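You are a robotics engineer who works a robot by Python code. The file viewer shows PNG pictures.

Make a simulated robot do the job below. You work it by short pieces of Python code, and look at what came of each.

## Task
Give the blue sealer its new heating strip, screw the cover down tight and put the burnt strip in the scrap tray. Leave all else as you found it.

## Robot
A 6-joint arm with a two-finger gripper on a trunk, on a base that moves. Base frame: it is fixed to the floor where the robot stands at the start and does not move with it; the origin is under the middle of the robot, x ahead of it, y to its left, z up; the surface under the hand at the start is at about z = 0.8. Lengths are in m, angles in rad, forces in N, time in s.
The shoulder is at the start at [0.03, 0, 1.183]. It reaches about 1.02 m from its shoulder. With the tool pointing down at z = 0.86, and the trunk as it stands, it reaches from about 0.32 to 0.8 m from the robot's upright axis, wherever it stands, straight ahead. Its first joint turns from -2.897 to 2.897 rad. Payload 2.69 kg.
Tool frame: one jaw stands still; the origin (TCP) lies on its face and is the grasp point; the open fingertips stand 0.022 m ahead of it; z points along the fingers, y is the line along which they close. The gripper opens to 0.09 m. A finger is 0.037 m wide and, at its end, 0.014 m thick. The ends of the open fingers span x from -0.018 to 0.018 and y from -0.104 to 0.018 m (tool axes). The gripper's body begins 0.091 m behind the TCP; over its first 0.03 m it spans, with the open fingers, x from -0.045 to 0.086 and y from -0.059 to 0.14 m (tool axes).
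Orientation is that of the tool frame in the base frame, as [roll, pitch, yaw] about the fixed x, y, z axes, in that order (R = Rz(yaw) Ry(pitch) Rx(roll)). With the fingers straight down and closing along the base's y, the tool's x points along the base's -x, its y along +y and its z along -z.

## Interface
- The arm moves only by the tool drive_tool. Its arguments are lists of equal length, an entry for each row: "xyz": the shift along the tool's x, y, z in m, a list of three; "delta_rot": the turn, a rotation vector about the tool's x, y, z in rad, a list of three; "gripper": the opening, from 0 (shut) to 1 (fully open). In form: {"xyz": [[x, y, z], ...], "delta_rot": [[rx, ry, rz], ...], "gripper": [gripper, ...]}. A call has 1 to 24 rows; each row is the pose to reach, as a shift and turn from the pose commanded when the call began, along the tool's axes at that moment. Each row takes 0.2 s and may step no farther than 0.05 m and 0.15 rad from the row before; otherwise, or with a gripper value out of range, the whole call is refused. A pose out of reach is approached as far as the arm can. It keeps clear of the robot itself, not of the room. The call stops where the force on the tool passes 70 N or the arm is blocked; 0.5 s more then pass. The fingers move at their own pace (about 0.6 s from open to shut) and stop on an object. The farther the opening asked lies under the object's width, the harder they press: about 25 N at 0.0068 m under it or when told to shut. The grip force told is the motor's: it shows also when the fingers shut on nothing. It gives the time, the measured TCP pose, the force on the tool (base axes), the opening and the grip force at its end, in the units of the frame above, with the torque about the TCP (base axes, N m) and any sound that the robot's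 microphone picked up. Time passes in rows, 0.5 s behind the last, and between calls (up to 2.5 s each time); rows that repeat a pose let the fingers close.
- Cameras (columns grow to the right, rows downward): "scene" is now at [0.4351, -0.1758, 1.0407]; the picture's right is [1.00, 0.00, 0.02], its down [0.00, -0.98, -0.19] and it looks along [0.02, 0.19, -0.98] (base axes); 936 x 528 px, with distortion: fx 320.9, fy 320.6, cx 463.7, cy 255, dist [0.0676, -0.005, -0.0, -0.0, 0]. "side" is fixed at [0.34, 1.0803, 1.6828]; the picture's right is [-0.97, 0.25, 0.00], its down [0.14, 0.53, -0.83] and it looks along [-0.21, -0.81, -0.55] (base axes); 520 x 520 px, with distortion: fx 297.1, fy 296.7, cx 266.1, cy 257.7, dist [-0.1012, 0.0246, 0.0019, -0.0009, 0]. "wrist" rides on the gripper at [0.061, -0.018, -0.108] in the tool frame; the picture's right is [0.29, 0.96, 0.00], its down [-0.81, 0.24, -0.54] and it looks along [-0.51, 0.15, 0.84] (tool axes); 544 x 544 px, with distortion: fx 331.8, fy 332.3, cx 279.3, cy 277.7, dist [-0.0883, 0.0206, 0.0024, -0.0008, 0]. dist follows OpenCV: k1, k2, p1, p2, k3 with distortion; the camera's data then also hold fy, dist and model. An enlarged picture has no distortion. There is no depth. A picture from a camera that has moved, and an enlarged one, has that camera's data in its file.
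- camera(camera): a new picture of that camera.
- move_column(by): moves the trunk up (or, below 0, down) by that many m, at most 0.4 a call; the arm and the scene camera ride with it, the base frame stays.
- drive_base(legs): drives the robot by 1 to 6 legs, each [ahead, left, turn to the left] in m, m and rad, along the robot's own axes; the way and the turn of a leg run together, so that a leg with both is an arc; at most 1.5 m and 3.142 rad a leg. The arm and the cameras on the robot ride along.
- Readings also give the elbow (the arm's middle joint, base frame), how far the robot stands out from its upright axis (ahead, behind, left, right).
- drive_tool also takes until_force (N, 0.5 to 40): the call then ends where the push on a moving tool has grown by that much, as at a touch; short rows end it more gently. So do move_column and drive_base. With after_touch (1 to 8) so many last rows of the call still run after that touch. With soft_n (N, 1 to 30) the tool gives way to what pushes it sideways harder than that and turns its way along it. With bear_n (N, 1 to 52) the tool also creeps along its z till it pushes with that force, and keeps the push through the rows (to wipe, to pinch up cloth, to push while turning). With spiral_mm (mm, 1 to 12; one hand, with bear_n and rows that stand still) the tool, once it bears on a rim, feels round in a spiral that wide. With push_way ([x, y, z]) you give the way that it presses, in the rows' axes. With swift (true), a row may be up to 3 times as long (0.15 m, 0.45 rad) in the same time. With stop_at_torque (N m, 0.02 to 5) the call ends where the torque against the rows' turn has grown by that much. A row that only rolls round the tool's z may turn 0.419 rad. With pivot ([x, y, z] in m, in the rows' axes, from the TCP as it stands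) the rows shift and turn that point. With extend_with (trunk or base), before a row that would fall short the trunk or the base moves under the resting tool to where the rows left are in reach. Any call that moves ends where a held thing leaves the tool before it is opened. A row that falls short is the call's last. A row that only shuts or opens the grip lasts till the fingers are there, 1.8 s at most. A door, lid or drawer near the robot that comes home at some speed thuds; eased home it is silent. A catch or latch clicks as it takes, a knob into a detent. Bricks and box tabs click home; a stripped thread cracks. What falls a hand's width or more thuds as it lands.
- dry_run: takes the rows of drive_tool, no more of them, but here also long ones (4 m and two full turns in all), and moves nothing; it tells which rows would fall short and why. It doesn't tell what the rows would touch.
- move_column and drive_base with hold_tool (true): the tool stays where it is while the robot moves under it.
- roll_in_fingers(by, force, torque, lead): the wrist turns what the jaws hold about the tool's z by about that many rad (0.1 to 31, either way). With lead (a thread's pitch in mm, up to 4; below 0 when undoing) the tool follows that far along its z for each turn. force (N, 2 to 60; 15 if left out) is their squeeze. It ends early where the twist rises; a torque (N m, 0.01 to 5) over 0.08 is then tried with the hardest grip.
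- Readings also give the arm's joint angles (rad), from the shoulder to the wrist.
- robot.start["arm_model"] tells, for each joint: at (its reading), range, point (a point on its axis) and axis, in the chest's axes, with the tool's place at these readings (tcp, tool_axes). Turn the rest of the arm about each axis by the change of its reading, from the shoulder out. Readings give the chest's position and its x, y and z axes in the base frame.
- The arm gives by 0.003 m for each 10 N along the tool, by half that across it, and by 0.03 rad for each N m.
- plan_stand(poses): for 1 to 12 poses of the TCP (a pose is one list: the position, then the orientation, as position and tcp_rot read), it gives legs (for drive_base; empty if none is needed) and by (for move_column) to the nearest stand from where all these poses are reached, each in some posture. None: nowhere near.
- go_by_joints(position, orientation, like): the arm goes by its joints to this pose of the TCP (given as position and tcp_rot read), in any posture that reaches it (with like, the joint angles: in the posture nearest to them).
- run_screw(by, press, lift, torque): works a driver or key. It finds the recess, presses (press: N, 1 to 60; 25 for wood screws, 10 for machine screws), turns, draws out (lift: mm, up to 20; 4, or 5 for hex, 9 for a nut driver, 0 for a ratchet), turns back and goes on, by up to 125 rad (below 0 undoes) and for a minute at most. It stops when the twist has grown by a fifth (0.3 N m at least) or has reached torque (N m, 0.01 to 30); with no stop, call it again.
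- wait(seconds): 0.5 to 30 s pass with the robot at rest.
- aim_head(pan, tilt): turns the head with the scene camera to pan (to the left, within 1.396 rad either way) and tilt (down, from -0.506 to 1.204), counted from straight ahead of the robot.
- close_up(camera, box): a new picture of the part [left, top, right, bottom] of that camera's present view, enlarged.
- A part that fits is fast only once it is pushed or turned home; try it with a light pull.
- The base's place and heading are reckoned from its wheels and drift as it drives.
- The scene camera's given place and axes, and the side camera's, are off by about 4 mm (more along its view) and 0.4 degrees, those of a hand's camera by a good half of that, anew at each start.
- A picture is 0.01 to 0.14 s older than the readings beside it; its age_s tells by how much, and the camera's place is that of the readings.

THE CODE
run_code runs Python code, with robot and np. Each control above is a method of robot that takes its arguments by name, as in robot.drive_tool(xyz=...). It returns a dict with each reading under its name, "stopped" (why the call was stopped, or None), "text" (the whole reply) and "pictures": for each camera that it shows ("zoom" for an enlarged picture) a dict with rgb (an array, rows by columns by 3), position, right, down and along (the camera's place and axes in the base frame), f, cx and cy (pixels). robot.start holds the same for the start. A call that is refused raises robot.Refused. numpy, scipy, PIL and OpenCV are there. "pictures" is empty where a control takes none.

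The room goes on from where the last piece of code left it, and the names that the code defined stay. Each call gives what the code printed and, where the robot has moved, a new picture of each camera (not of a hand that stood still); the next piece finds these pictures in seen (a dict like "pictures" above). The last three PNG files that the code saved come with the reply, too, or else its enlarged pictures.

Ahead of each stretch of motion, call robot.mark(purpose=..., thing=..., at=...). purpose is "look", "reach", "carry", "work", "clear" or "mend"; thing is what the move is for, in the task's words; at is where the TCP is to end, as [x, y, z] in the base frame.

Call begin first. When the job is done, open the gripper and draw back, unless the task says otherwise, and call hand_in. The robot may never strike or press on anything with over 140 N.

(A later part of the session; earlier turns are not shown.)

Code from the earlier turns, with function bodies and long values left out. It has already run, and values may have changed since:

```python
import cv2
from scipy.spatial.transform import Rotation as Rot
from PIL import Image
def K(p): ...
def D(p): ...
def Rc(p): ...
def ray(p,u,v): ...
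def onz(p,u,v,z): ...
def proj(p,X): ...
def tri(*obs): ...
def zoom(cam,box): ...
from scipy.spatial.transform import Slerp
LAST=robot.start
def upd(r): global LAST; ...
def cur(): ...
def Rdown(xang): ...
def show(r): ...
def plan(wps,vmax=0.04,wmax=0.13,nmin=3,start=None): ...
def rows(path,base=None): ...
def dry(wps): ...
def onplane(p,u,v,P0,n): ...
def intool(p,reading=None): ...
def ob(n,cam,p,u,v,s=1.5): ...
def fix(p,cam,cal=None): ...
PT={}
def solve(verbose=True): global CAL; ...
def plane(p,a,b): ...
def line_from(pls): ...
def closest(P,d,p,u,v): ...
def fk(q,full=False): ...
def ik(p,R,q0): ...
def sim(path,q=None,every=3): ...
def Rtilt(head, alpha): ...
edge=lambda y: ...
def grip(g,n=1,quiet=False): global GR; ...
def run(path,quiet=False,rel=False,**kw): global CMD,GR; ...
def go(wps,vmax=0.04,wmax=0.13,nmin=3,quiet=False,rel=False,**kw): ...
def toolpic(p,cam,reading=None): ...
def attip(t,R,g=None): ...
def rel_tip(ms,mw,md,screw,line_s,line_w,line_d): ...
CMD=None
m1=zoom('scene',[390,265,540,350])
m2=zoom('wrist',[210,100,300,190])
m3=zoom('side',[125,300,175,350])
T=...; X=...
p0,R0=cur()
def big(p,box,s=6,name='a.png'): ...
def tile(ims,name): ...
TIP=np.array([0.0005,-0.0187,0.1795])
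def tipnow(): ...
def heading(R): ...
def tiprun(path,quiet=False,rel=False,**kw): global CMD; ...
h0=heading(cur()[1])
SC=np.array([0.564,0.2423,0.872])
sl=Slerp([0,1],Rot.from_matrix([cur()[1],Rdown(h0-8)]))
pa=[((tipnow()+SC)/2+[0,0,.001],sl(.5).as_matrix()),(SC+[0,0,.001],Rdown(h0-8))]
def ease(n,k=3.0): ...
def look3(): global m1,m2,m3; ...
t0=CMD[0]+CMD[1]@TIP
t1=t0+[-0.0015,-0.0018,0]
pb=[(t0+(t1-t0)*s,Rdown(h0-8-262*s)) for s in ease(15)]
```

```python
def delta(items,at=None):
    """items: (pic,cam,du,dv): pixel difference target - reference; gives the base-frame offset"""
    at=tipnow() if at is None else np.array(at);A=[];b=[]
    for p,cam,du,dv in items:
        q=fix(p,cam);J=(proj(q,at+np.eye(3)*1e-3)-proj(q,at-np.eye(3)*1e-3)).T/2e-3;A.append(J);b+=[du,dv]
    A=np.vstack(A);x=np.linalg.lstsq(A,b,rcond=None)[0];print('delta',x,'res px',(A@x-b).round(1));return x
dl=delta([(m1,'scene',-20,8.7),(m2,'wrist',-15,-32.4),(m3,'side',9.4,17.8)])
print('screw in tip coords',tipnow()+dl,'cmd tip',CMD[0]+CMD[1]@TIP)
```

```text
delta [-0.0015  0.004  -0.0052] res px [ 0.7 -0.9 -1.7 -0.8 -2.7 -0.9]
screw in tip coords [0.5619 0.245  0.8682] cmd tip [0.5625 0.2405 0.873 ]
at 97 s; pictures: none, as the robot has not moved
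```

```python
TIP=np.array([-0.0003,-0.018,0.1795])
def cmdtip():
    global CMD
    if CMD is None: CMD=cur()
    return CMD[0]+CMD[1]@TIP
t0=cmdtip();R0=CMD[1];dxy=np.r_[dl[:2],0]
pa=[(t0+dxy*.6+[0,0,-.0005],R0),(t0+dxy+[0,0,-.0015],R0)]+[(t0+dxy+[0,0,-z],R0) for z in np.arange(.0035,.0135,.002)]
r=tiprun(pa,until_force=4)
if r['stopped']: CMD=(np.r_[CMD[0][:2],LAST['position'][2]],CMD[1])
look3()
```

```text
{'clock': 98.9, 'position': [0.5779, 0.2353, 1.0431], 'tcp_rot': [-3.141, 0.0, 1.021], 'ft_force': [0.8, -0.5, -0.5], 'torque': [-0.02, -0.07, 0.01], 'gripper_width': 0.0322, 'grip_force': 24.8, 'joint angles': [-0.407, 0.637, 0.0, 1.6, -0.002, 0.901, 2.527], 'stopped': "stopped in row 7: the force on the tool changed by as much as was asked; the commanded pose now lies on the row's line, as far along as the tool got"}
  > joints allow a turn about the tool's z of: [0.349, -5.411]
  > stopped in row 7: the force on the tool changed by as much as was asked; the commanded pose now lies on the row's line, as far along as the tool got
tip [0.5623 0.2445 0.8636] heading 58.5
side crop origin 238 326
at 99 s; pictures: scene, wrist, side, a.png
```

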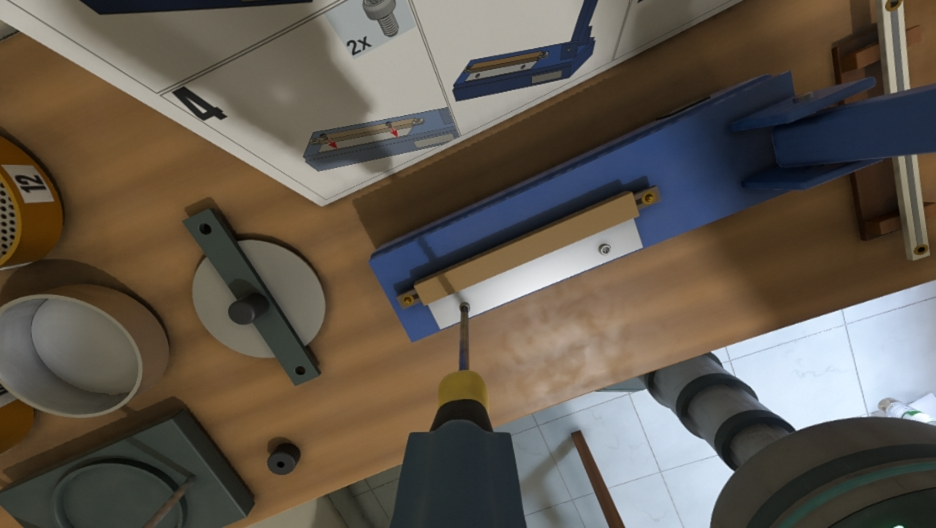

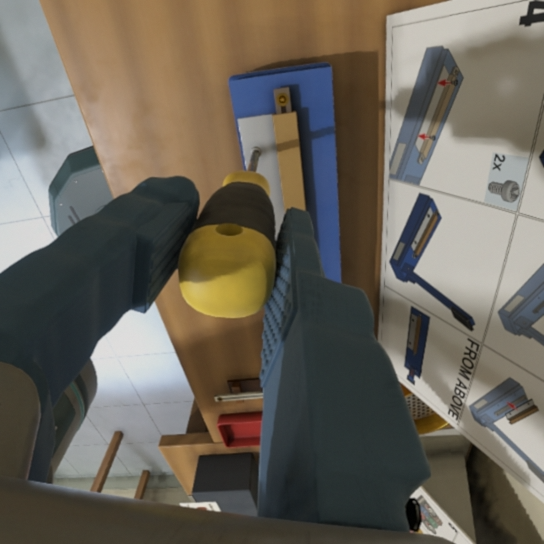

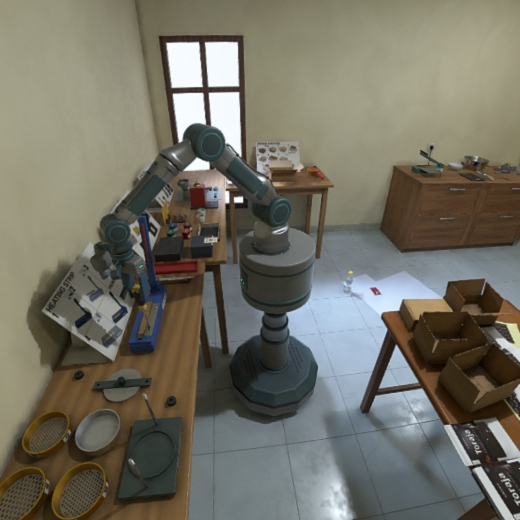

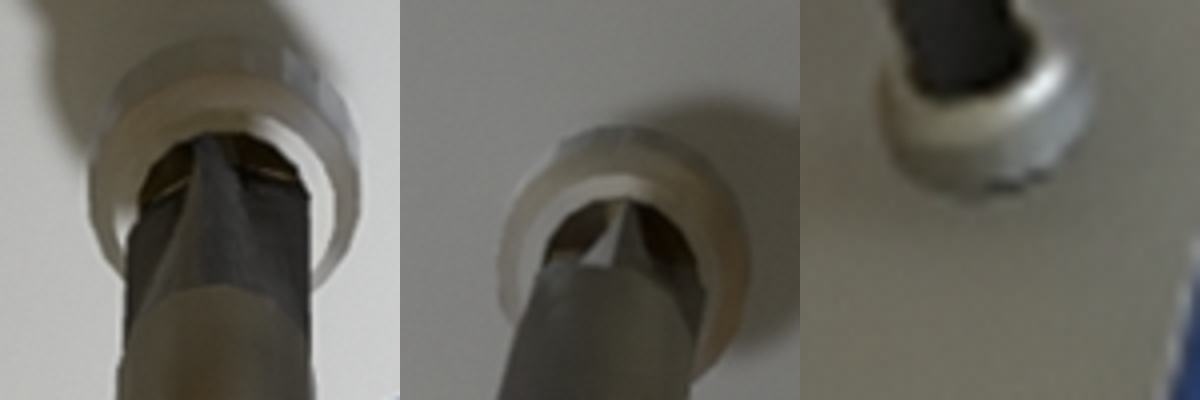

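```python
HA=heading(CMD[1])-360;TA=cmdtip().copy();print(HA,TA)
def stroke(t,ha,hb,z0,z1,dxy=(0,0),n=19,pre=None,**kw):
    pa=[] if pre is None else [(np.r_[t[:2],z],Rdown(ha)) for z in pre]
    pa+=[(np.r_[t[:2]+np.array(dxy)*s,z0+(z1-z0)*s],Rdown(ha+(hb-ha)*s)) for s in ease(n)]
    return tiprun(pa,swift=True,**kw)
r=stroke(TA,HA,HA+270,TA[2]-0.002,TA[2]-0.0014,dxy=(0.0005,-0.001),pre=[TA[2]-0.002])
look3()
```

```text
-301.98532239782486 [0.5611 0.2435 0.8636]
{'clock': 103.3, 'position': [0.5542, 0.228, 1.0434], 'tcp_rot': [-3.138, 0.007, -0.554], 'ft_force': [-0.8, 0.8, 5.0], 'torque': [0.18, 0.07, 0.04], 'gripper_width': 0.0322, 'grip_force': 24.4, 'joint angles': [-0.407, 0.586, 0.0, 1.695, 0.01, 0.859, -2.189], 'stopped': None}
  > joints allow a turn about the tool's z of: [5.061, -0.698]
tip [0.5627 0.2447 0.864 ] heading -31.7
side crop origin 236 326
at 103 s; pictures: scene, wrist, side, a.png
```

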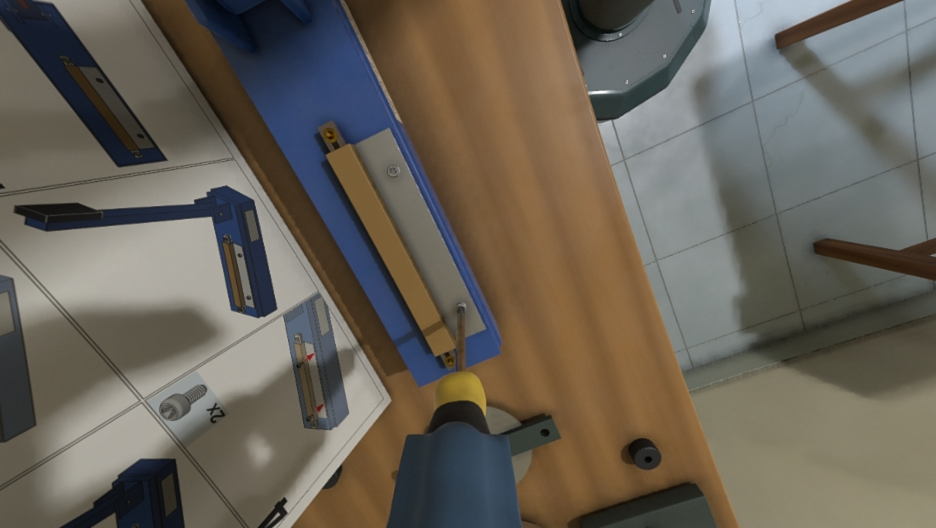

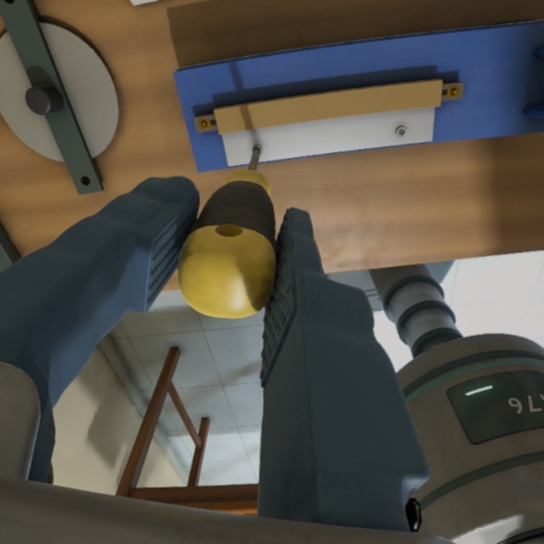

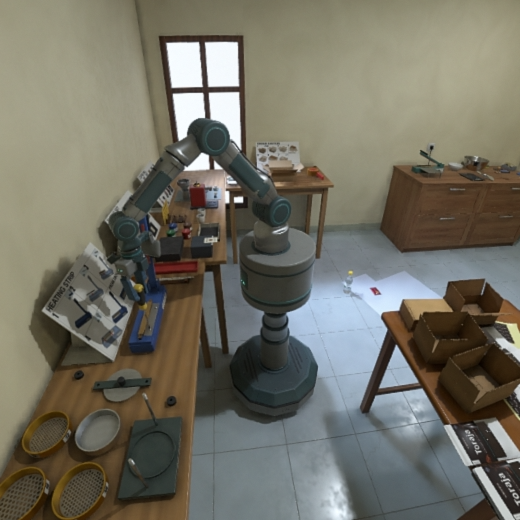

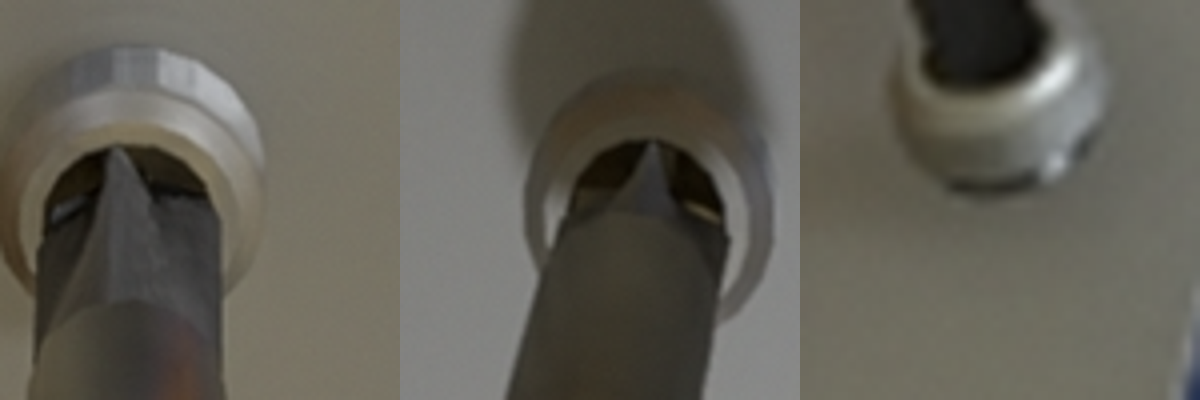

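```python
def windback(tgt,ha,hb,lift,n=15,quiet=False):
    t0=cmdtip();z=t0[2]+lift
    pa=[(t0+[0,0,lift*f],Rdown(ha)) for f in (.4,.85,1.0)]
    pa+=[(np.r_[t0[:2]+(np.array(tgt[:2])-t0[:2])*s,z],Rdown(ha+(hb-ha)*s)) for s in ease(n)]
    return tiprun(pa,swift=True,quiet=quiet)
seatimgs=(m1,m2,m3)
r=windback(TA-Rdown(HA)@[0.002,0,0],HA+270,HA,0.0115)
look3()
```

```text
{'clock': 107.4, 'position': [0.5756, 0.2324, 1.0545], 'tcp_rot': [3.141, -0.001, 1.021], 'ft_force': [-0.8, -0.4, -1.3], 'torque': [0.01, -0.04, -0.03], 'gripper_width': 0.0322, 'grip_force': 24.9, 'joint angles': [-0.403, 0.616, 0.0, 1.604, 0.0, 0.916, 2.524], 'stopped': None}
  > joints allow a turn about the tool's z of: [0.349, -5.411]
tip [0.5603 0.2416 0.875 ] heading 58.5
side crop origin 237 298
at 107 s; pictures: scene, wrist, side, a.png
```

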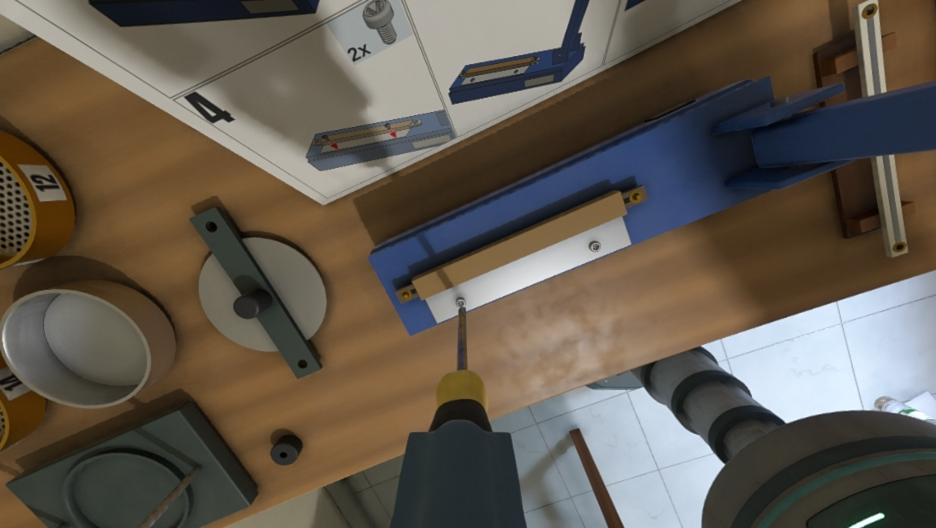

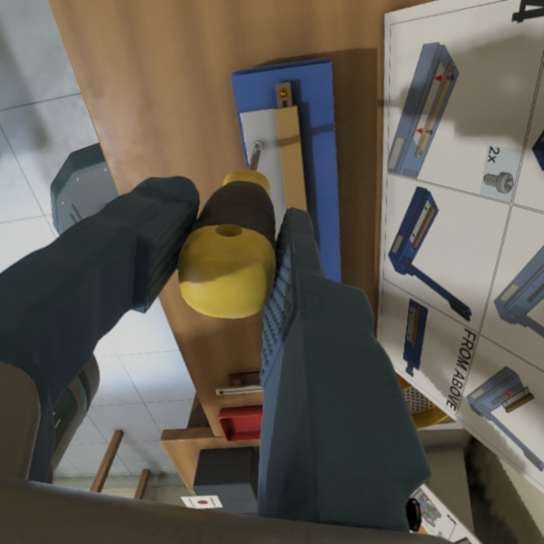

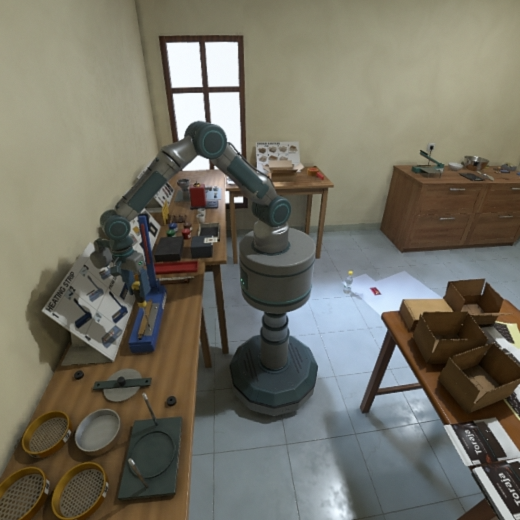

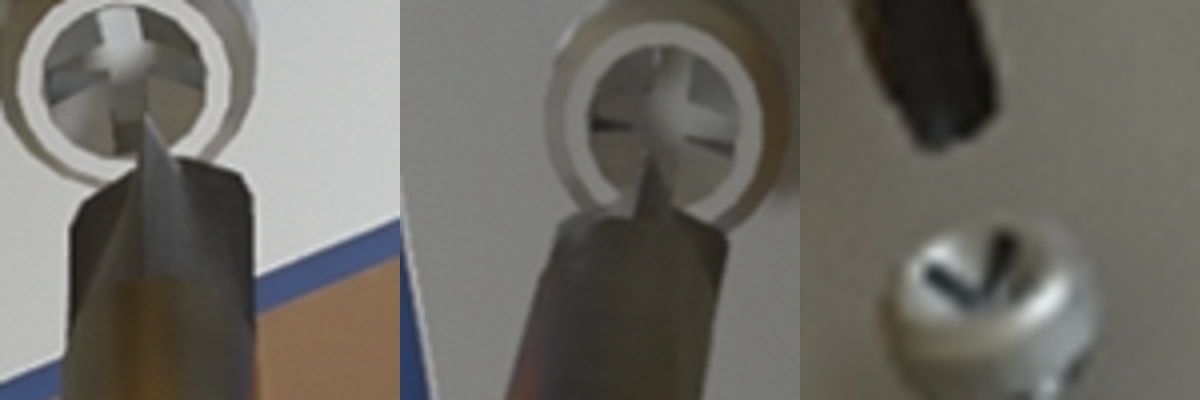

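```python
def gray(p): return cv2.GaussianBlur(cv2.cvtColor(p['rgb'],cv2.COLOR_RGB2GRAY).astype(np.float32),(0,0),0.8)
def mk(p,c,box):
    u,v=int(round(c[0])),int(round(c[1]));g=gray(p)
    return dict(T=g[v+box[1]:v+box[3],u+box[0]:u+box[2]].copy(),off=np.array([c[0]-u-box[0],c[1]-v-box[1]]),c=np.array(c,float))
def find(p,t,rad=45,c=None):
    g=gray(p);c=t['c'] if c is None else np.array(c);h,w=t['T'].shape;u0,v0=np.maximum((c-t['off']-rad).astype(int),0)
    R=cv2.matchTemplate(g[v0:v0+h+2*rad,u0:u0+w+2*rad],t['T'],cv2.TM_CCOEFF_NORMED);_,s,_,(x,y)=cv2.minMaxLoc(R);dx=dy=0
    if 0<x<R.shape[1]-1 and 0<y<R.shape[0]-1:
        dx=.5*(R[y,x-1]-R[y,x+1])/(R[y,x-1]-2*s+R[y,x+1]);dy=.5*(R[y-1,x]-R[y+1,x])/(R[y-1,x]-2*s+R[y+1,x])
    return np.array([u0+x+dx,v0+y+dy])+t['off'],round(s,2)
def teach(sc,wr,sd):
    global TM
    TM=[(mk(m1,sc[0],(-36,-40,36,8)),mk(m1,sc[1],(-30,0,32,45))),(mk(m2,wr[0],(-33,-36,33,6)),mk(m2,wr[1],(-36,4,28,45))),(mk(m3,sd[0],(-15,-9,15,12)),mk(m3,sd[1],(-16,-22,11,4)))]
def snap():
    global m1,m2,m3
    m1=zoom('scene',[390,265,540,350]);m2=zoom('wrist',[210,100,300,190]);m3=zoom('side',[125,296,175,346])
def track():
    it=[];sc=[];out=[]
    for p,cam,(a,b) in zip((m1,m2,m3),('scene','wrist','side'),TM):
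        rad=45 if cam!='side' else 20
        s,q1_=find(p,a,rad);t,q2_=find(p,b,rad);it.append((p,cam,*(s-t)));sc+=[q1_,q2_];out+=[s.round(1).tolist(),t.round(1).tolist()]
    print(out,sc);return delta(it),min(sc),out
def crops(name='a.png'):
    u,v=proj(fix(m3,'side'),tipnow())[0].round().astype(int);print('side crop origin',u-25,v-20)
    tile([big(m1,(405,205,505,305),4),big(m2,(230,245,330,345),4),big(m3,(u-25,v-20,u+25,v+30),8)],name)
teach([(441.5,239.3),(448.3,257)],[(291,286.3),(285.8,302.8)],[(260.4,331.8),(254.8,315.8)])
TIP=np.array([0.0017,-0.0178,0.1795])
def seat(dl,f=3.0,extra=0.0075):
    global CMD
    t0=cmdtip();R0=CMD[1];dxy=np.r_[dl[:2],0];gap=-dl[2]
    z1=max(0,gap-0.003)
    pa=[(t0+dxy+[0,0,-z1*.4],R0)]+[(t0+dxy+[0,0,-z],R0) for z in np.linspace(z1,gap+extra,6)]
    r=tiprun(pa,until_force=f,quiet=True)
    if r['stopped']: CMD=(np.r_[CMD[0][:2],LAST['position'][2]],CMD[1])
    return r
_show=show
def show(r):
    print('t',r['clock'],'pos',r['position'],'rot',r['tcp_rot'],'F',r['ft_force'],'M',r['torque'],'w',r['gripper_width'],'gf',r['grip_force'],'q7',r['joint angles'][6],'|',(r['stopped'] or '')[:110])
    for l in r['text'].split('\n'):
        if not l.startswith(('clock','position','tcp_rot','ft_force','torque','gripper_w','grip_f','joint','elbow','trunk t','robot x','stands','chest','head pan','stopped')): print('  >',l)
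def stroke(t,ha,hb,z0,z1,lead=0.0012,n=20,dxy=(0,0),**kw):
    s=ease(n);sp=np.r_[np.diff(s),0];sp/=sp.max();sg=np.sign(hb-ha)
    pa=[(np.r_[t[:2],z0],Rdown(ha))]
    for a,v in zip(s,sp):
        R=Rdown(ha+(hb-ha)*a);pa.append((np.r_[t[:2]+np.array(dxy)*a,z0+(z1-z0)*a]+R[:,0]*lead*sg*v,R))
    return tiprun(pa,swift=True,**kw)
def undo_cycle():
    dl,sc,out=track()
    if sc<0.6 or np.linalg.norm(dl[:2])>0.005: print('check by eye');return False
    r=seat(dl)
    if not r['stopped']: print('no touch');show(r);return False
    t=cmdtip().copy()
    r=stroke(t,HA,HA+270,t[2]-0.0016,t[2]-0.001)
    if r['stopped']: return False
    windback(t,HA+270,HA,0.011,quiet=True);snap();return True
for i in range(2):
    if not undo_cycle(): break
track();crops()
```

```text
[[441.5, 239.3], [448.3, 257.0], [291.0, 286.3], [285.8, 302.8], [260.4, 331.8], [254.8, 315.8]] [1.0, 1.0, 1.0, 1.0, 1.0, 1.0]
delta [ 0.0003  0.0009 -0.0067] res px [-0.  -1.5 -2.5 -0.3 -2.8 -1.2]
t 109.2 pos [0.5766, 0.2334, 1.0451] rot [3.141, 0.0, 1.021] F [-0.1, 0.0, -0.3] M [-0.01, 0.02, -0.03] w 0.0322 gf 24.4 q7 2.527 | stopped in row 7: the force on the tool changed by as much as was asked; the commanded pose now lies on the ro
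tip [0.5624 0.2441 0.8656] heading 58.5
t 113.9 pos [0.5511, 0.2292, 1.0447] rot [-3.14, 0.005, -0.558] F [-0.9, -0.5, 2.0] M [-0.03, 0.02, -0.01] w 0.0322 gf 24.6 q7 -2.171 | 
tip [0.5614 0.2441 0.8652] heading -32.0
[[455.5, 241.3], [427.9, 254.1], [285.0, 298.1], [288.8, 304.7], [260.0, 330.8], [244.9, 322.4]] [0.99, 0.86, 0.75, 0.92, 0.97, 0.99]
delta [-0.0025 -0.0014 -0.0085] res px [-8.5 -3.4 -7.   8.9 -2.8  3.7]
t 119.8 pos [0.5755, 0.2314, 1.0462] rot [-3.14, 0.0, 1.019] F [-0.7, -0.6, 0.1] M [-0.08, -0.04, 0.02] w 0.0322 gf 24.8 q7 2.525 | stopped in row 7: the force on the tool changed by as much as was asked; the commanded pose now lies on the ro
tip [0.561  0.2423 0.8667] heading 58.4
t 124.6 pos [0.5499, 0.2288, 1.0446] rot [-3.13, 0.001, -0.556] F [0.6, 0.2, 4.6] M [0.06, -0.25, -0.03] w 0.0322 gf 24.7 q7 -2.183 | 
tip [0.5617 0.2449 0.8653] heading -31.9
[[431.9, 225.5], [435.1, 255.5], [306.4, 281.9], [290.4, 290.5], [259.8, 330.0], [258.1, 315.9]] [0.98, 0.89, 0.98, 0.97, 0.97, 0.99]
delta [ 0.0016 -0.0005 -0.0066] res px [ 0.3 -1.3 -2.1 -0.7 -2.3 -1.7]
side crop origin 240 298
at 129 s; pictures: scene, wrist, side, a.png
```

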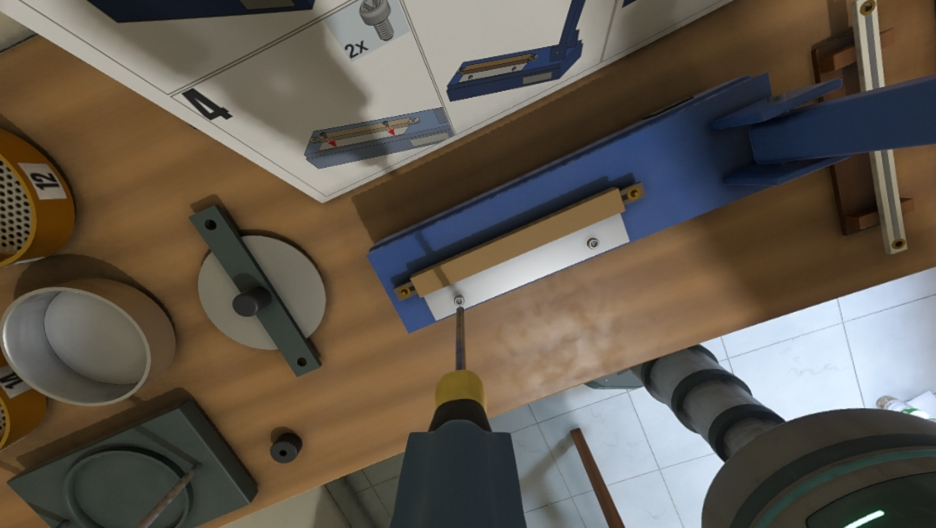

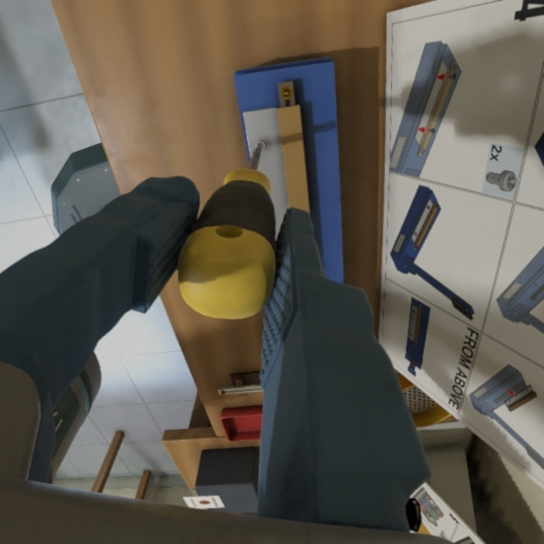

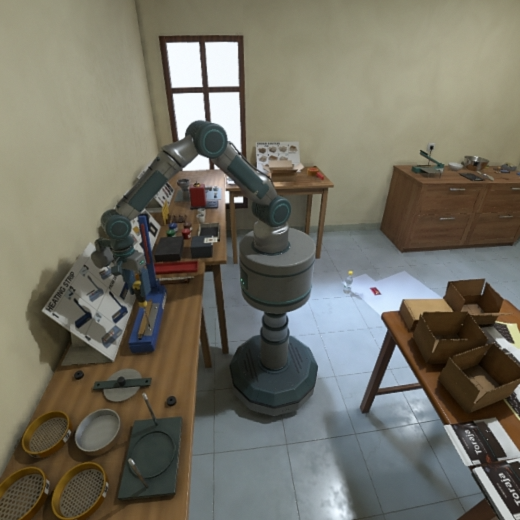

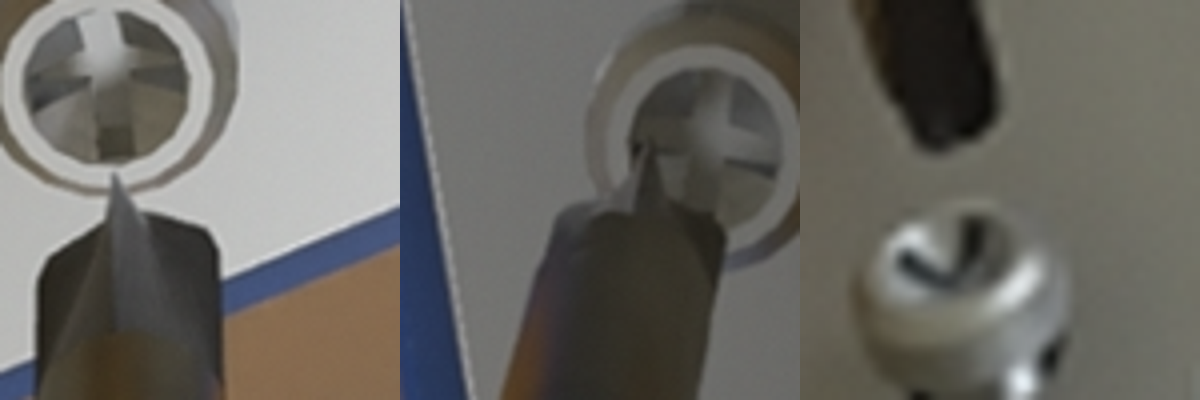

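```python
TIP=np.array([0.0,-0.0172,0.1795]);SCMD=np.array([0.5618,0.2426])
def stroke(t,S,ha,hb,z0,z1,lead=0.0006,n=20,**kw):
    s=ease(n);sp=np.r_[np.diff(s),0];sp/=sp.max();sg=np.sign(hb-ha)
    pa=[(np.r_[t[:2],z0],Rdown(ha))]
    for i,(a,v) in enumerate(zip(s,sp)):
        R=Rdown(ha+(hb-ha)*a);k=min(1,(i+1)/4);pa.append((np.r_[t[:2]*(1-k)+S*k,z0+(z1-z0)*a]+R[:,0]*lead*sg*v,R))
    return tiprun(pa,swift=True,**kw)
def delta(items,at=None,quiet=False):
    global RES
    at=tipnow() if at is None else np.array(at);A=[];b=[]
    for p,cam,du,dv in items:
        q=fix(p,cam);J=(proj(q,at+np.eye(3)*1e-3)-proj(q,at-np.eye(3)*1e-3)).T/2e-3;A.append(J);b+=[du,dv]
    A=np.vstack(A);x=np.linalg.lstsq(A,b,rcond=None)[0];RES=np.abs(A@x-b).max()
    if not quiet: print('delta',x,'res px',(A@x-b).round(1))
    return x
def undo_cycle(back=True):
    dl,sc,out=track()
    if sc<0.7 or np.linalg.norm(dl[:2])>0.005 or RES>5.5: print('check by eye');return False
    r=seat(dl)
    if not r['stopped']: print('no touch');show(r);return False
    t=cmdtip().copy()
    r=stroke(t,SCMD,HA,HA+270,t[2]-0.0016,t[2]-0.001)
    if r['stopped']: return False
    if back: windback(SCMD,HA+270,HA,0.0115,quiet=True);snap()
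    return True
for i in range(4):
    if not undo_cycle(): break
track();crops()
```

```text
[[431.9, 225.5], [435.1, 255.5], [306.4, 281.9], [290.4, 290.5], [259.8, 330.0], [258.1, 315.9]] [0.98, 0.89, 0.98, 0.97, 0.97, 0.99]
delta [ 0.0016 -0.0005 -0.0066] res px [ 0.2 -1.4 -2.1 -0.7 -2.3 -1.7]
t 130.6 pos [0.5747, 0.2324, 1.0446] rot [3.138, -0.001, 1.019] F [0.6, -0.5, -1.2] M [-0.06, -0.08, -0.02] w 0.0322 gf 24.6 q7 2.531 | stopped in row 7: the force on the tool changed by as much as was asked; the commanded pose now lies on the ro
tip [0.5607 0.2412 0.865 ] heading 58.4
t 135.2 pos [0.5532, 0.2282, 1.0456] rot [-3.14, 0.011, -0.551] F [0.0, 0.3, 4.8] M [0.2, 0.16, 0.05] w 0.0322 gf 24.4 q7 -2.192 | 
tip [0.5607 0.2441 0.8661] heading -31.6
[[451.1, 243.6], [445.6, 257.4], [284.8, 294.2], [286.4, 300.6], [259.4, 328.8], [249.8, 315.8]] [0.98, 0.93, 0.97, 0.98, 0.98, 1.0]
delta [-0.001  -0.0002 -0.0067] res px [-0.1 -1.4 -2.5 -0.2 -2.7 -1.2]
t 141.1 pos [0.5778, 0.2331, 1.0462] rot [-3.141, 0.001, 1.013] F [-0.7, 0.2, 0.0] M [-0.08, 0.03, -0.02] w 0.0322 gf 24.2 q7 2.534 | stopped in row 7: the force on the tool changed by as much as was asked; the commanded pose now lies on the ro
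tip [0.563  0.2421 0.8667] heading 58.0
t 145.7 pos [0.5529, 0.2271, 1.047] rot [-3.136, 0.003, -0.555] F [-0.4, 0.5, 0.3] M [0.07, 0.01, 0.04] w 0.0322 gf 24.4 q7 -2.182 | 
tip [0.562  0.2429 0.8676] heading -31.8
[[457.2, 240.7], [452.2, 257.7], [282.3, 297.3], [284.1, 306.7], [260.2, 327.6], [248.6, 312.5]] [0.94, 0.96, 0.95, 0.99, 0.82, 0.99]
delta [-0.0011 -0.0001 -0.0081] res px [-0.  -1.3 -2.7  0.  -3.6 -0.5]
t 151.6 pos [0.5771, 0.2332, 1.0454] rot [-3.141, -0.003, 1.012] F [0.2, 0.4, -1.3] M [-0.01, 0.0, -0.01] w 0.0322 gf 24.6 q7 2.532 | stopped in row 7: the force on the tool changed by as much as was asked; the commanded pose now lies on the ro
tip [0.5627 0.2428 0.8659] heading 58.0
t 156.3 pos [0.5543, 0.2286, 1.0471] rot [3.135, 0.001, -0.562] F [-0.9, 0.2, 2.5] M [-0.01, 0.01, 0.0] w 0.0322 gf 24.2 q7 -2.168 | 
tip [0.5627 0.2422 0.8675] heading -32.2
[[449.8, 237.1], [456.0, 256.8], [289.8, 294.1], [282.9, 310.6], [258.1, 327.8], [253.2, 310.7]] [0.98, 0.93, 0.99, 0.99, 0.96, 0.99]
delta [ 0.0005  0.0007 -0.0071] res px [-0.5 -1.9 -2.9 -0.1 -2.3 -1.9]
t 162.2 pos [0.5783, 0.2361, 1.0464] rot [-3.14, 0.003, 1.021] F [0.0, -0.3, -0.3] M [-0.04, 0.04, 0.02] w 0.0322 gf 23.6 q7 2.525 | stopped in row 7: the force on the tool changed by as much as was asked; the commanded pose now lies on the ro
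tip [0.5631 0.2448 0.8669] heading 58.5
t 166.7 pos [0.5527, 0.2271, 1.045] rot [-3.136, 0.004, -0.554] F [-0.6, 0.1, 0.6] M [0.02, 0.1, 0.03] w 0.0322 gf 24.6 q7 -2.183 | 
tip [0.5617 0.243  0.8656] heading -31.7
[[452.0, 245.9], [451.1, 257.2], [283.9, 296.3], [285.5, 305.6], [258.6, 328.3], [250.1, 315.1]] [0.97, 0.94, 0.98, 0.99, 0.96, 0.99]
delta [-0.0008  0.0003 -0.0061] res px [ 0.2 -1.3 -2.3 -0.5 -2.8 -1.3]
side crop origin 227 302
at 171 s; pictures: scene, wrist, side, a.png
```

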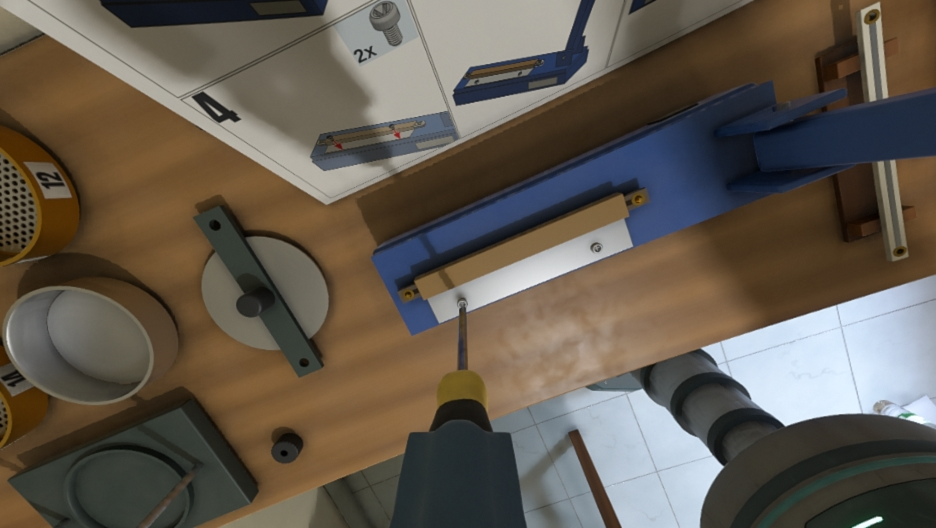

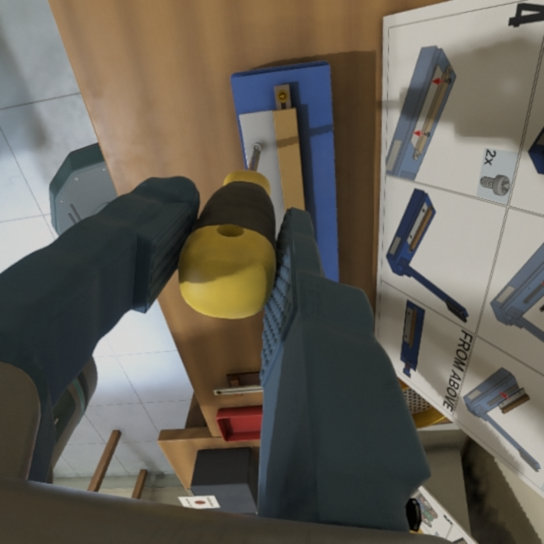

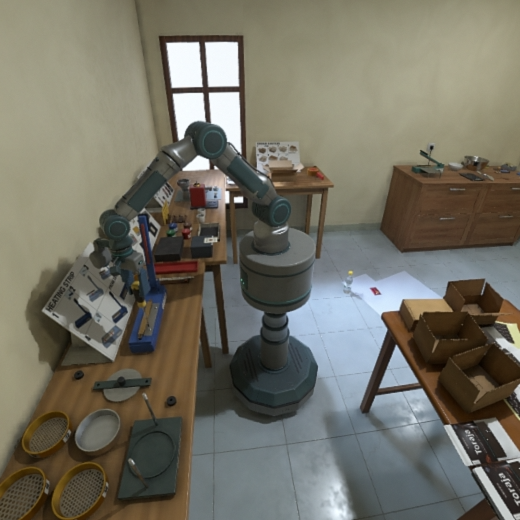

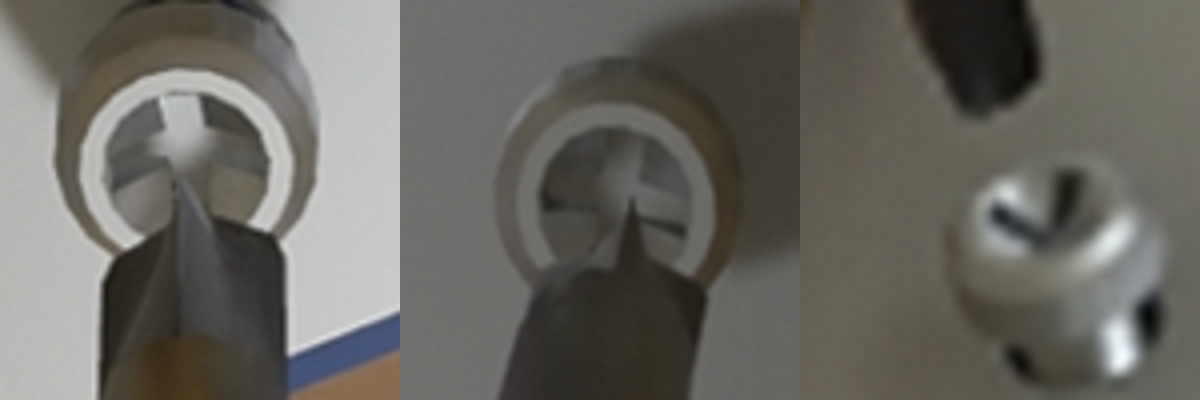

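```python
a=zoom('scene',[522,205,672,290])
tile([big(a,(418,213,518,313),5),big(m1,(400,195,500,295),5)],'a.png')
```

```text
at 171 s; pictures: a.png
```

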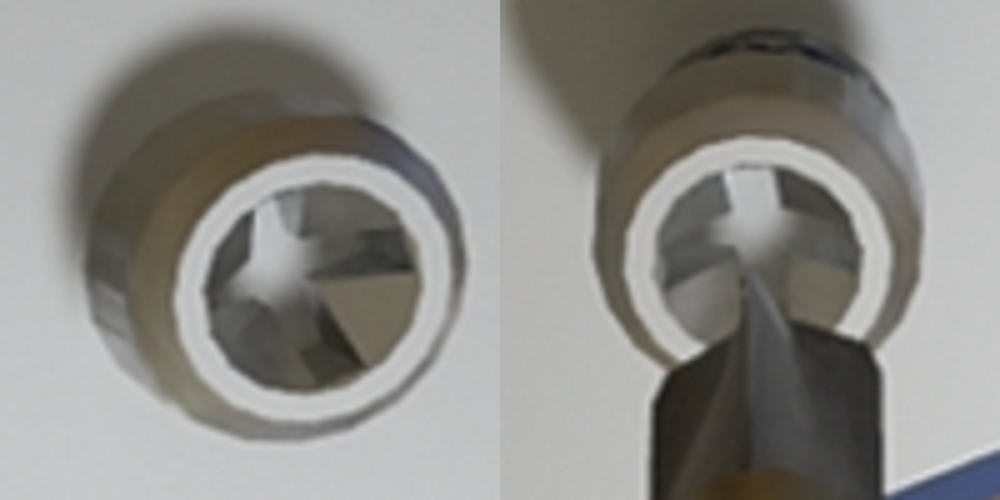

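```python
S2CMD=SCMD.copy();SCMD=S2CMD+(PT['s1']-PT['s2'])[:2]
tg=attip(np.r_[SCMD,0.8745],Rdown(-288))
robot.mark(purpose='reach',thing='second cover screw',at=tg[0].tolist())
t0=cmdtip()
r=go([attip(np.r_[S2CMD*.8+SCMD*.2,t0[2]+0.006],Rdown(-299)),attip(np.r_[S2CMD*.15+SCMD*.85,0.88],Rdown(-290)),tg],vmax=0.025)
snap();track();crops()
```

```text
t 172.4 pos [0.5641, 0.119, 1.0523] rot [-3.138, -0.002, 1.26] F [0.2, 0.3, -0.5] M [-0.02, -0.03, -0.04] w 0.0322 gf 24.6 q7 2.098 | 
[[463.6, 239.4], [452.7, 257.5], [287.9, 307.2], [280.8, 324.8], [258.6, 328.3], [234.8, 295.8]] [0.95, 0.91, 0.87, 0.94, 0.95, 0.4]
delta [-0.0018 -0.0003 -0.0129] res px [ -4.7 -10.  -15.1   0.4 -12.5  -9.9]
side crop origin 292 86
at 172 s; pictures: scene, wrist, side, a.png
```

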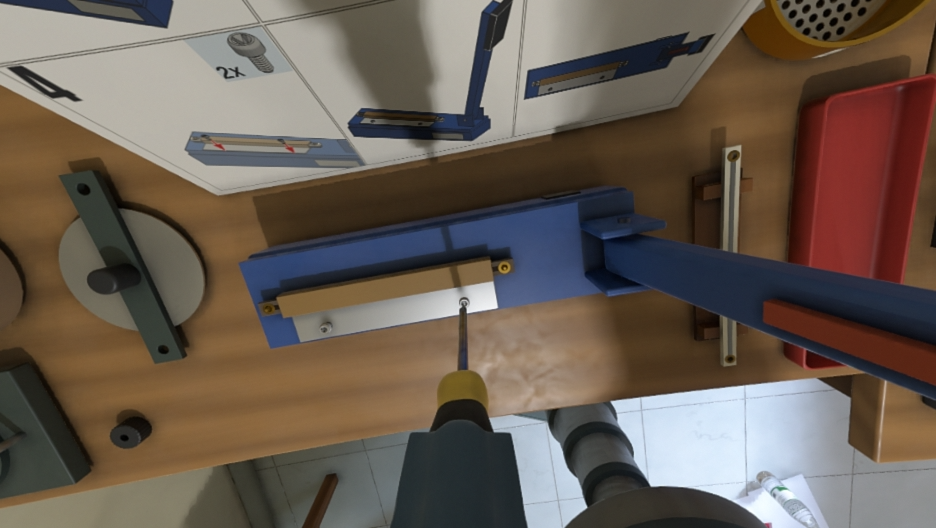

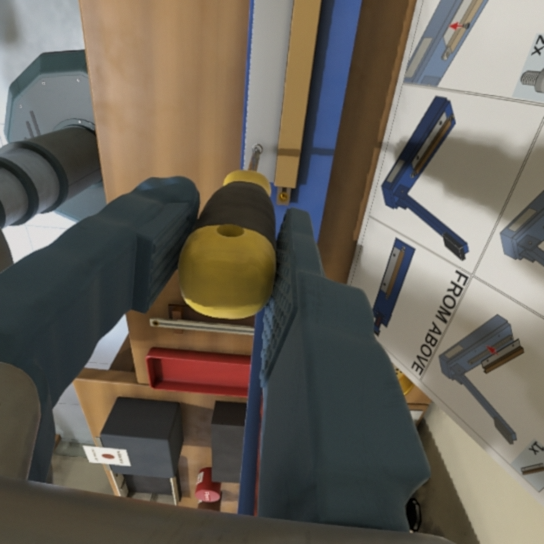

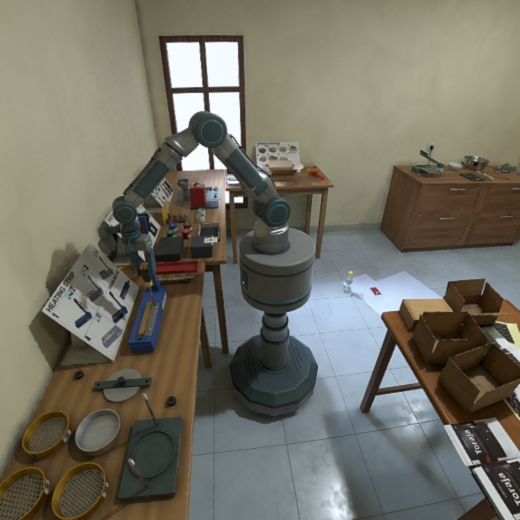

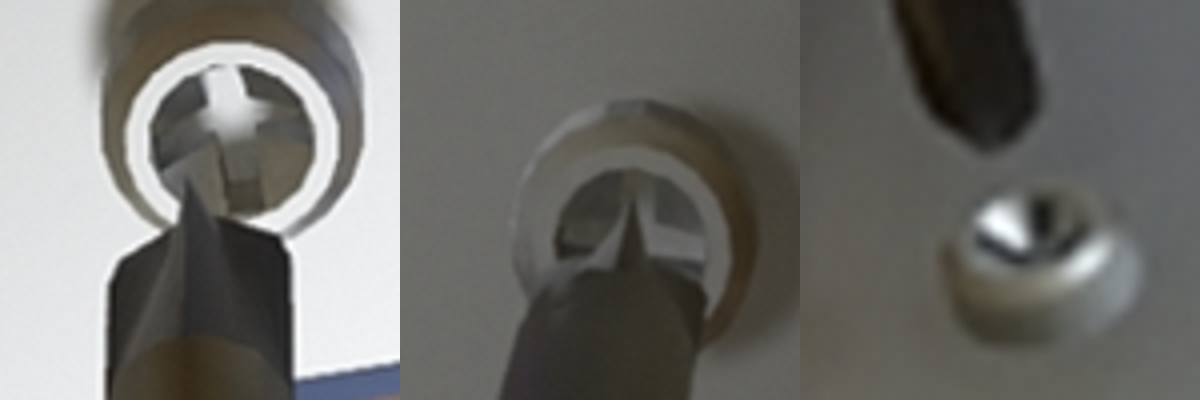

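```python
TM2=TM
teach([(463.3,240.3),(453.8,257.8)],[(288,305.8),(286.3,305.5)],[(321,114.5),(316,104.1)])
dl,sc,out=track()
robot.mark(purpose='work',thing='undo the second cover screw',at=LAST['position'])
r=seat(dl)
t=cmdtip().copy();print(t,SCMD)
pa=[(t+[0,0,-0.003],Rdown(-288))]*2+[(t+[0,0,-0.003],Rdown(-288+60*s)) for s in ease(12)]
r=tiprun(pa,bear_n=13,stop_at_torque=1.2)
snap();crops()
```

```text
[[463.3, 240.3], [453.8, 257.8], [288.0, 305.8], [286.3, 305.6], [321.0, 114.5], [316.0, 104.1]] [1.0, 1.0, 1.0, 1.0, 1.0, 1.0]
delta [-0.0003 -0.0012 -0.0059] res px [-0.2 -1.1 -1.4 -0.4 -1.  -1.6]
t 174.6 pos [0.5631, 0.1194, 1.0426] rot [-3.138, 0.0, 1.259] F [-0.7, 0.3, 0.8] M [-0.01, 0.02, 0.01] w 0.0322 gf 24.8 q7 2.098 | stopped in row 7: the force on the tool changed by as much as was asked; the commanded pose now lies on the ro
tip [0.5461 0.1249 0.8632] heading 72.1
[0.5461 0.1236 0.8631] [0.5465 0.1248]
t 177.8 pos [0.5637, 0.1349, 1.0417] rot [-3.134, -0.011, 2.303] F [0.3, 0.3, 12.4] M [-0.04, 0.3, -0.04] w 0.0323 gf 23.8 q7 1.08 | 
tip [0.5486 0.124  0.8623] heading 132.0
side crop origin 294 104
at 178 s; pictures: scene, wrist, side, a.png
```

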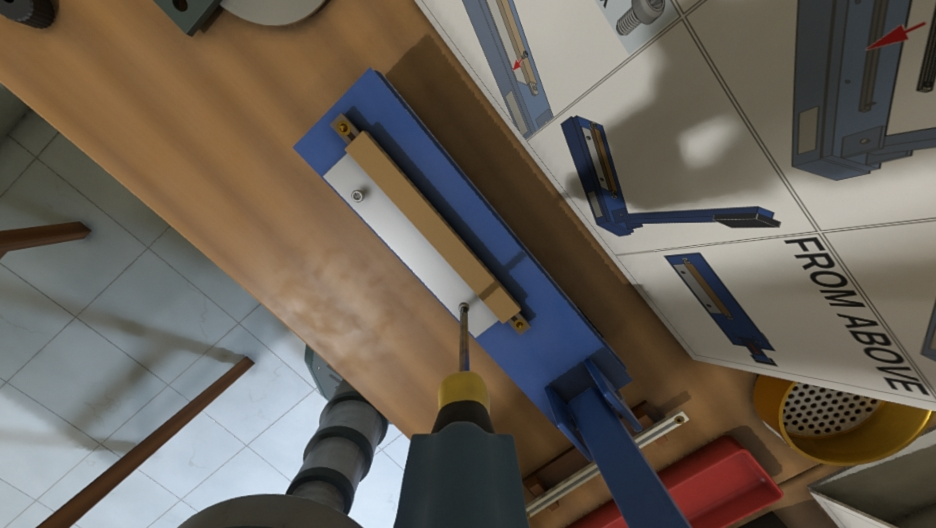

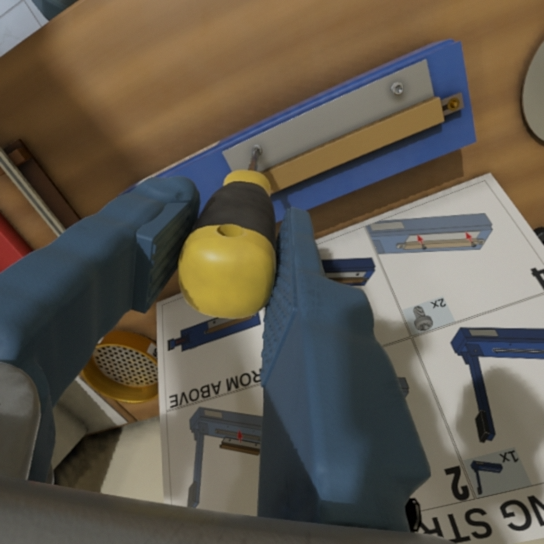

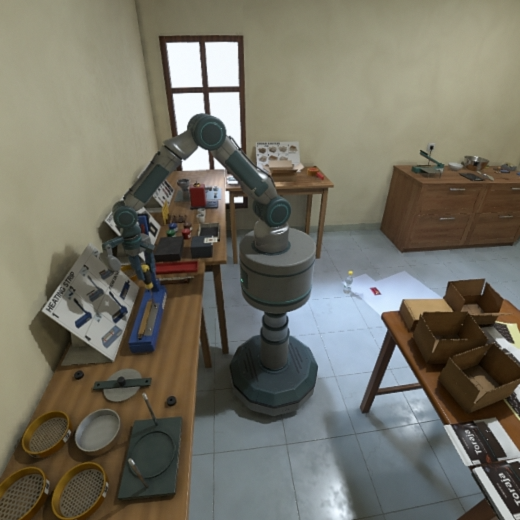

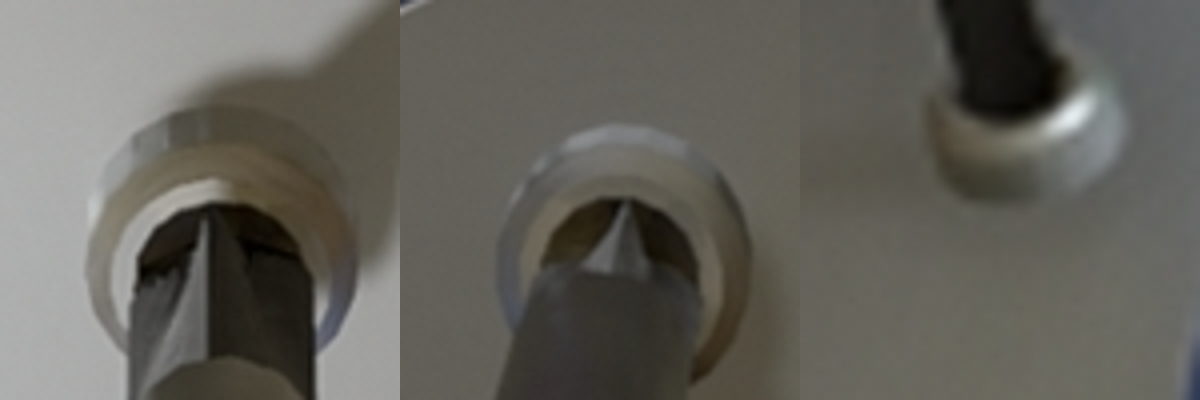

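```python
CMD=(CMD[0]+[0,0,-0.001],CMD[1]);t=cmdtip().copy()
r=stroke(t,SCMD,-228,-32,0.8614,0.862,n=15)
windback(SCMD,HA+270,HA,0.012,quiet=True);snap();track();crops()
```

```text
t 181.5 pos [0.5373, 0.1095, 1.0422] rot [-3.137, 0.006, -0.558] F [-1.5, -0.3, 8.7] M [0.08, 0.21, 0.01] w 0.0323 gf 24.3 q7 -2.382 | 
tip [0.5459 0.1254 0.8628] heading -32.0
[[466.4, 249.1], [448.4, 254.7], [281.8, 310.9], [289.5, 304.4], [321.2, 113.0], [312.2, 106.8]] [0.95, 0.92, 0.8, 0.91, 0.79, 0.95]
delta [-0.0021 -0.0014 -0.0046] res px [-0.9 -1.2 -1.8  0.5 -1.  -1. ]
side crop origin 290 89
at 185 s; pictures: scene, wrist, side, a.png
```

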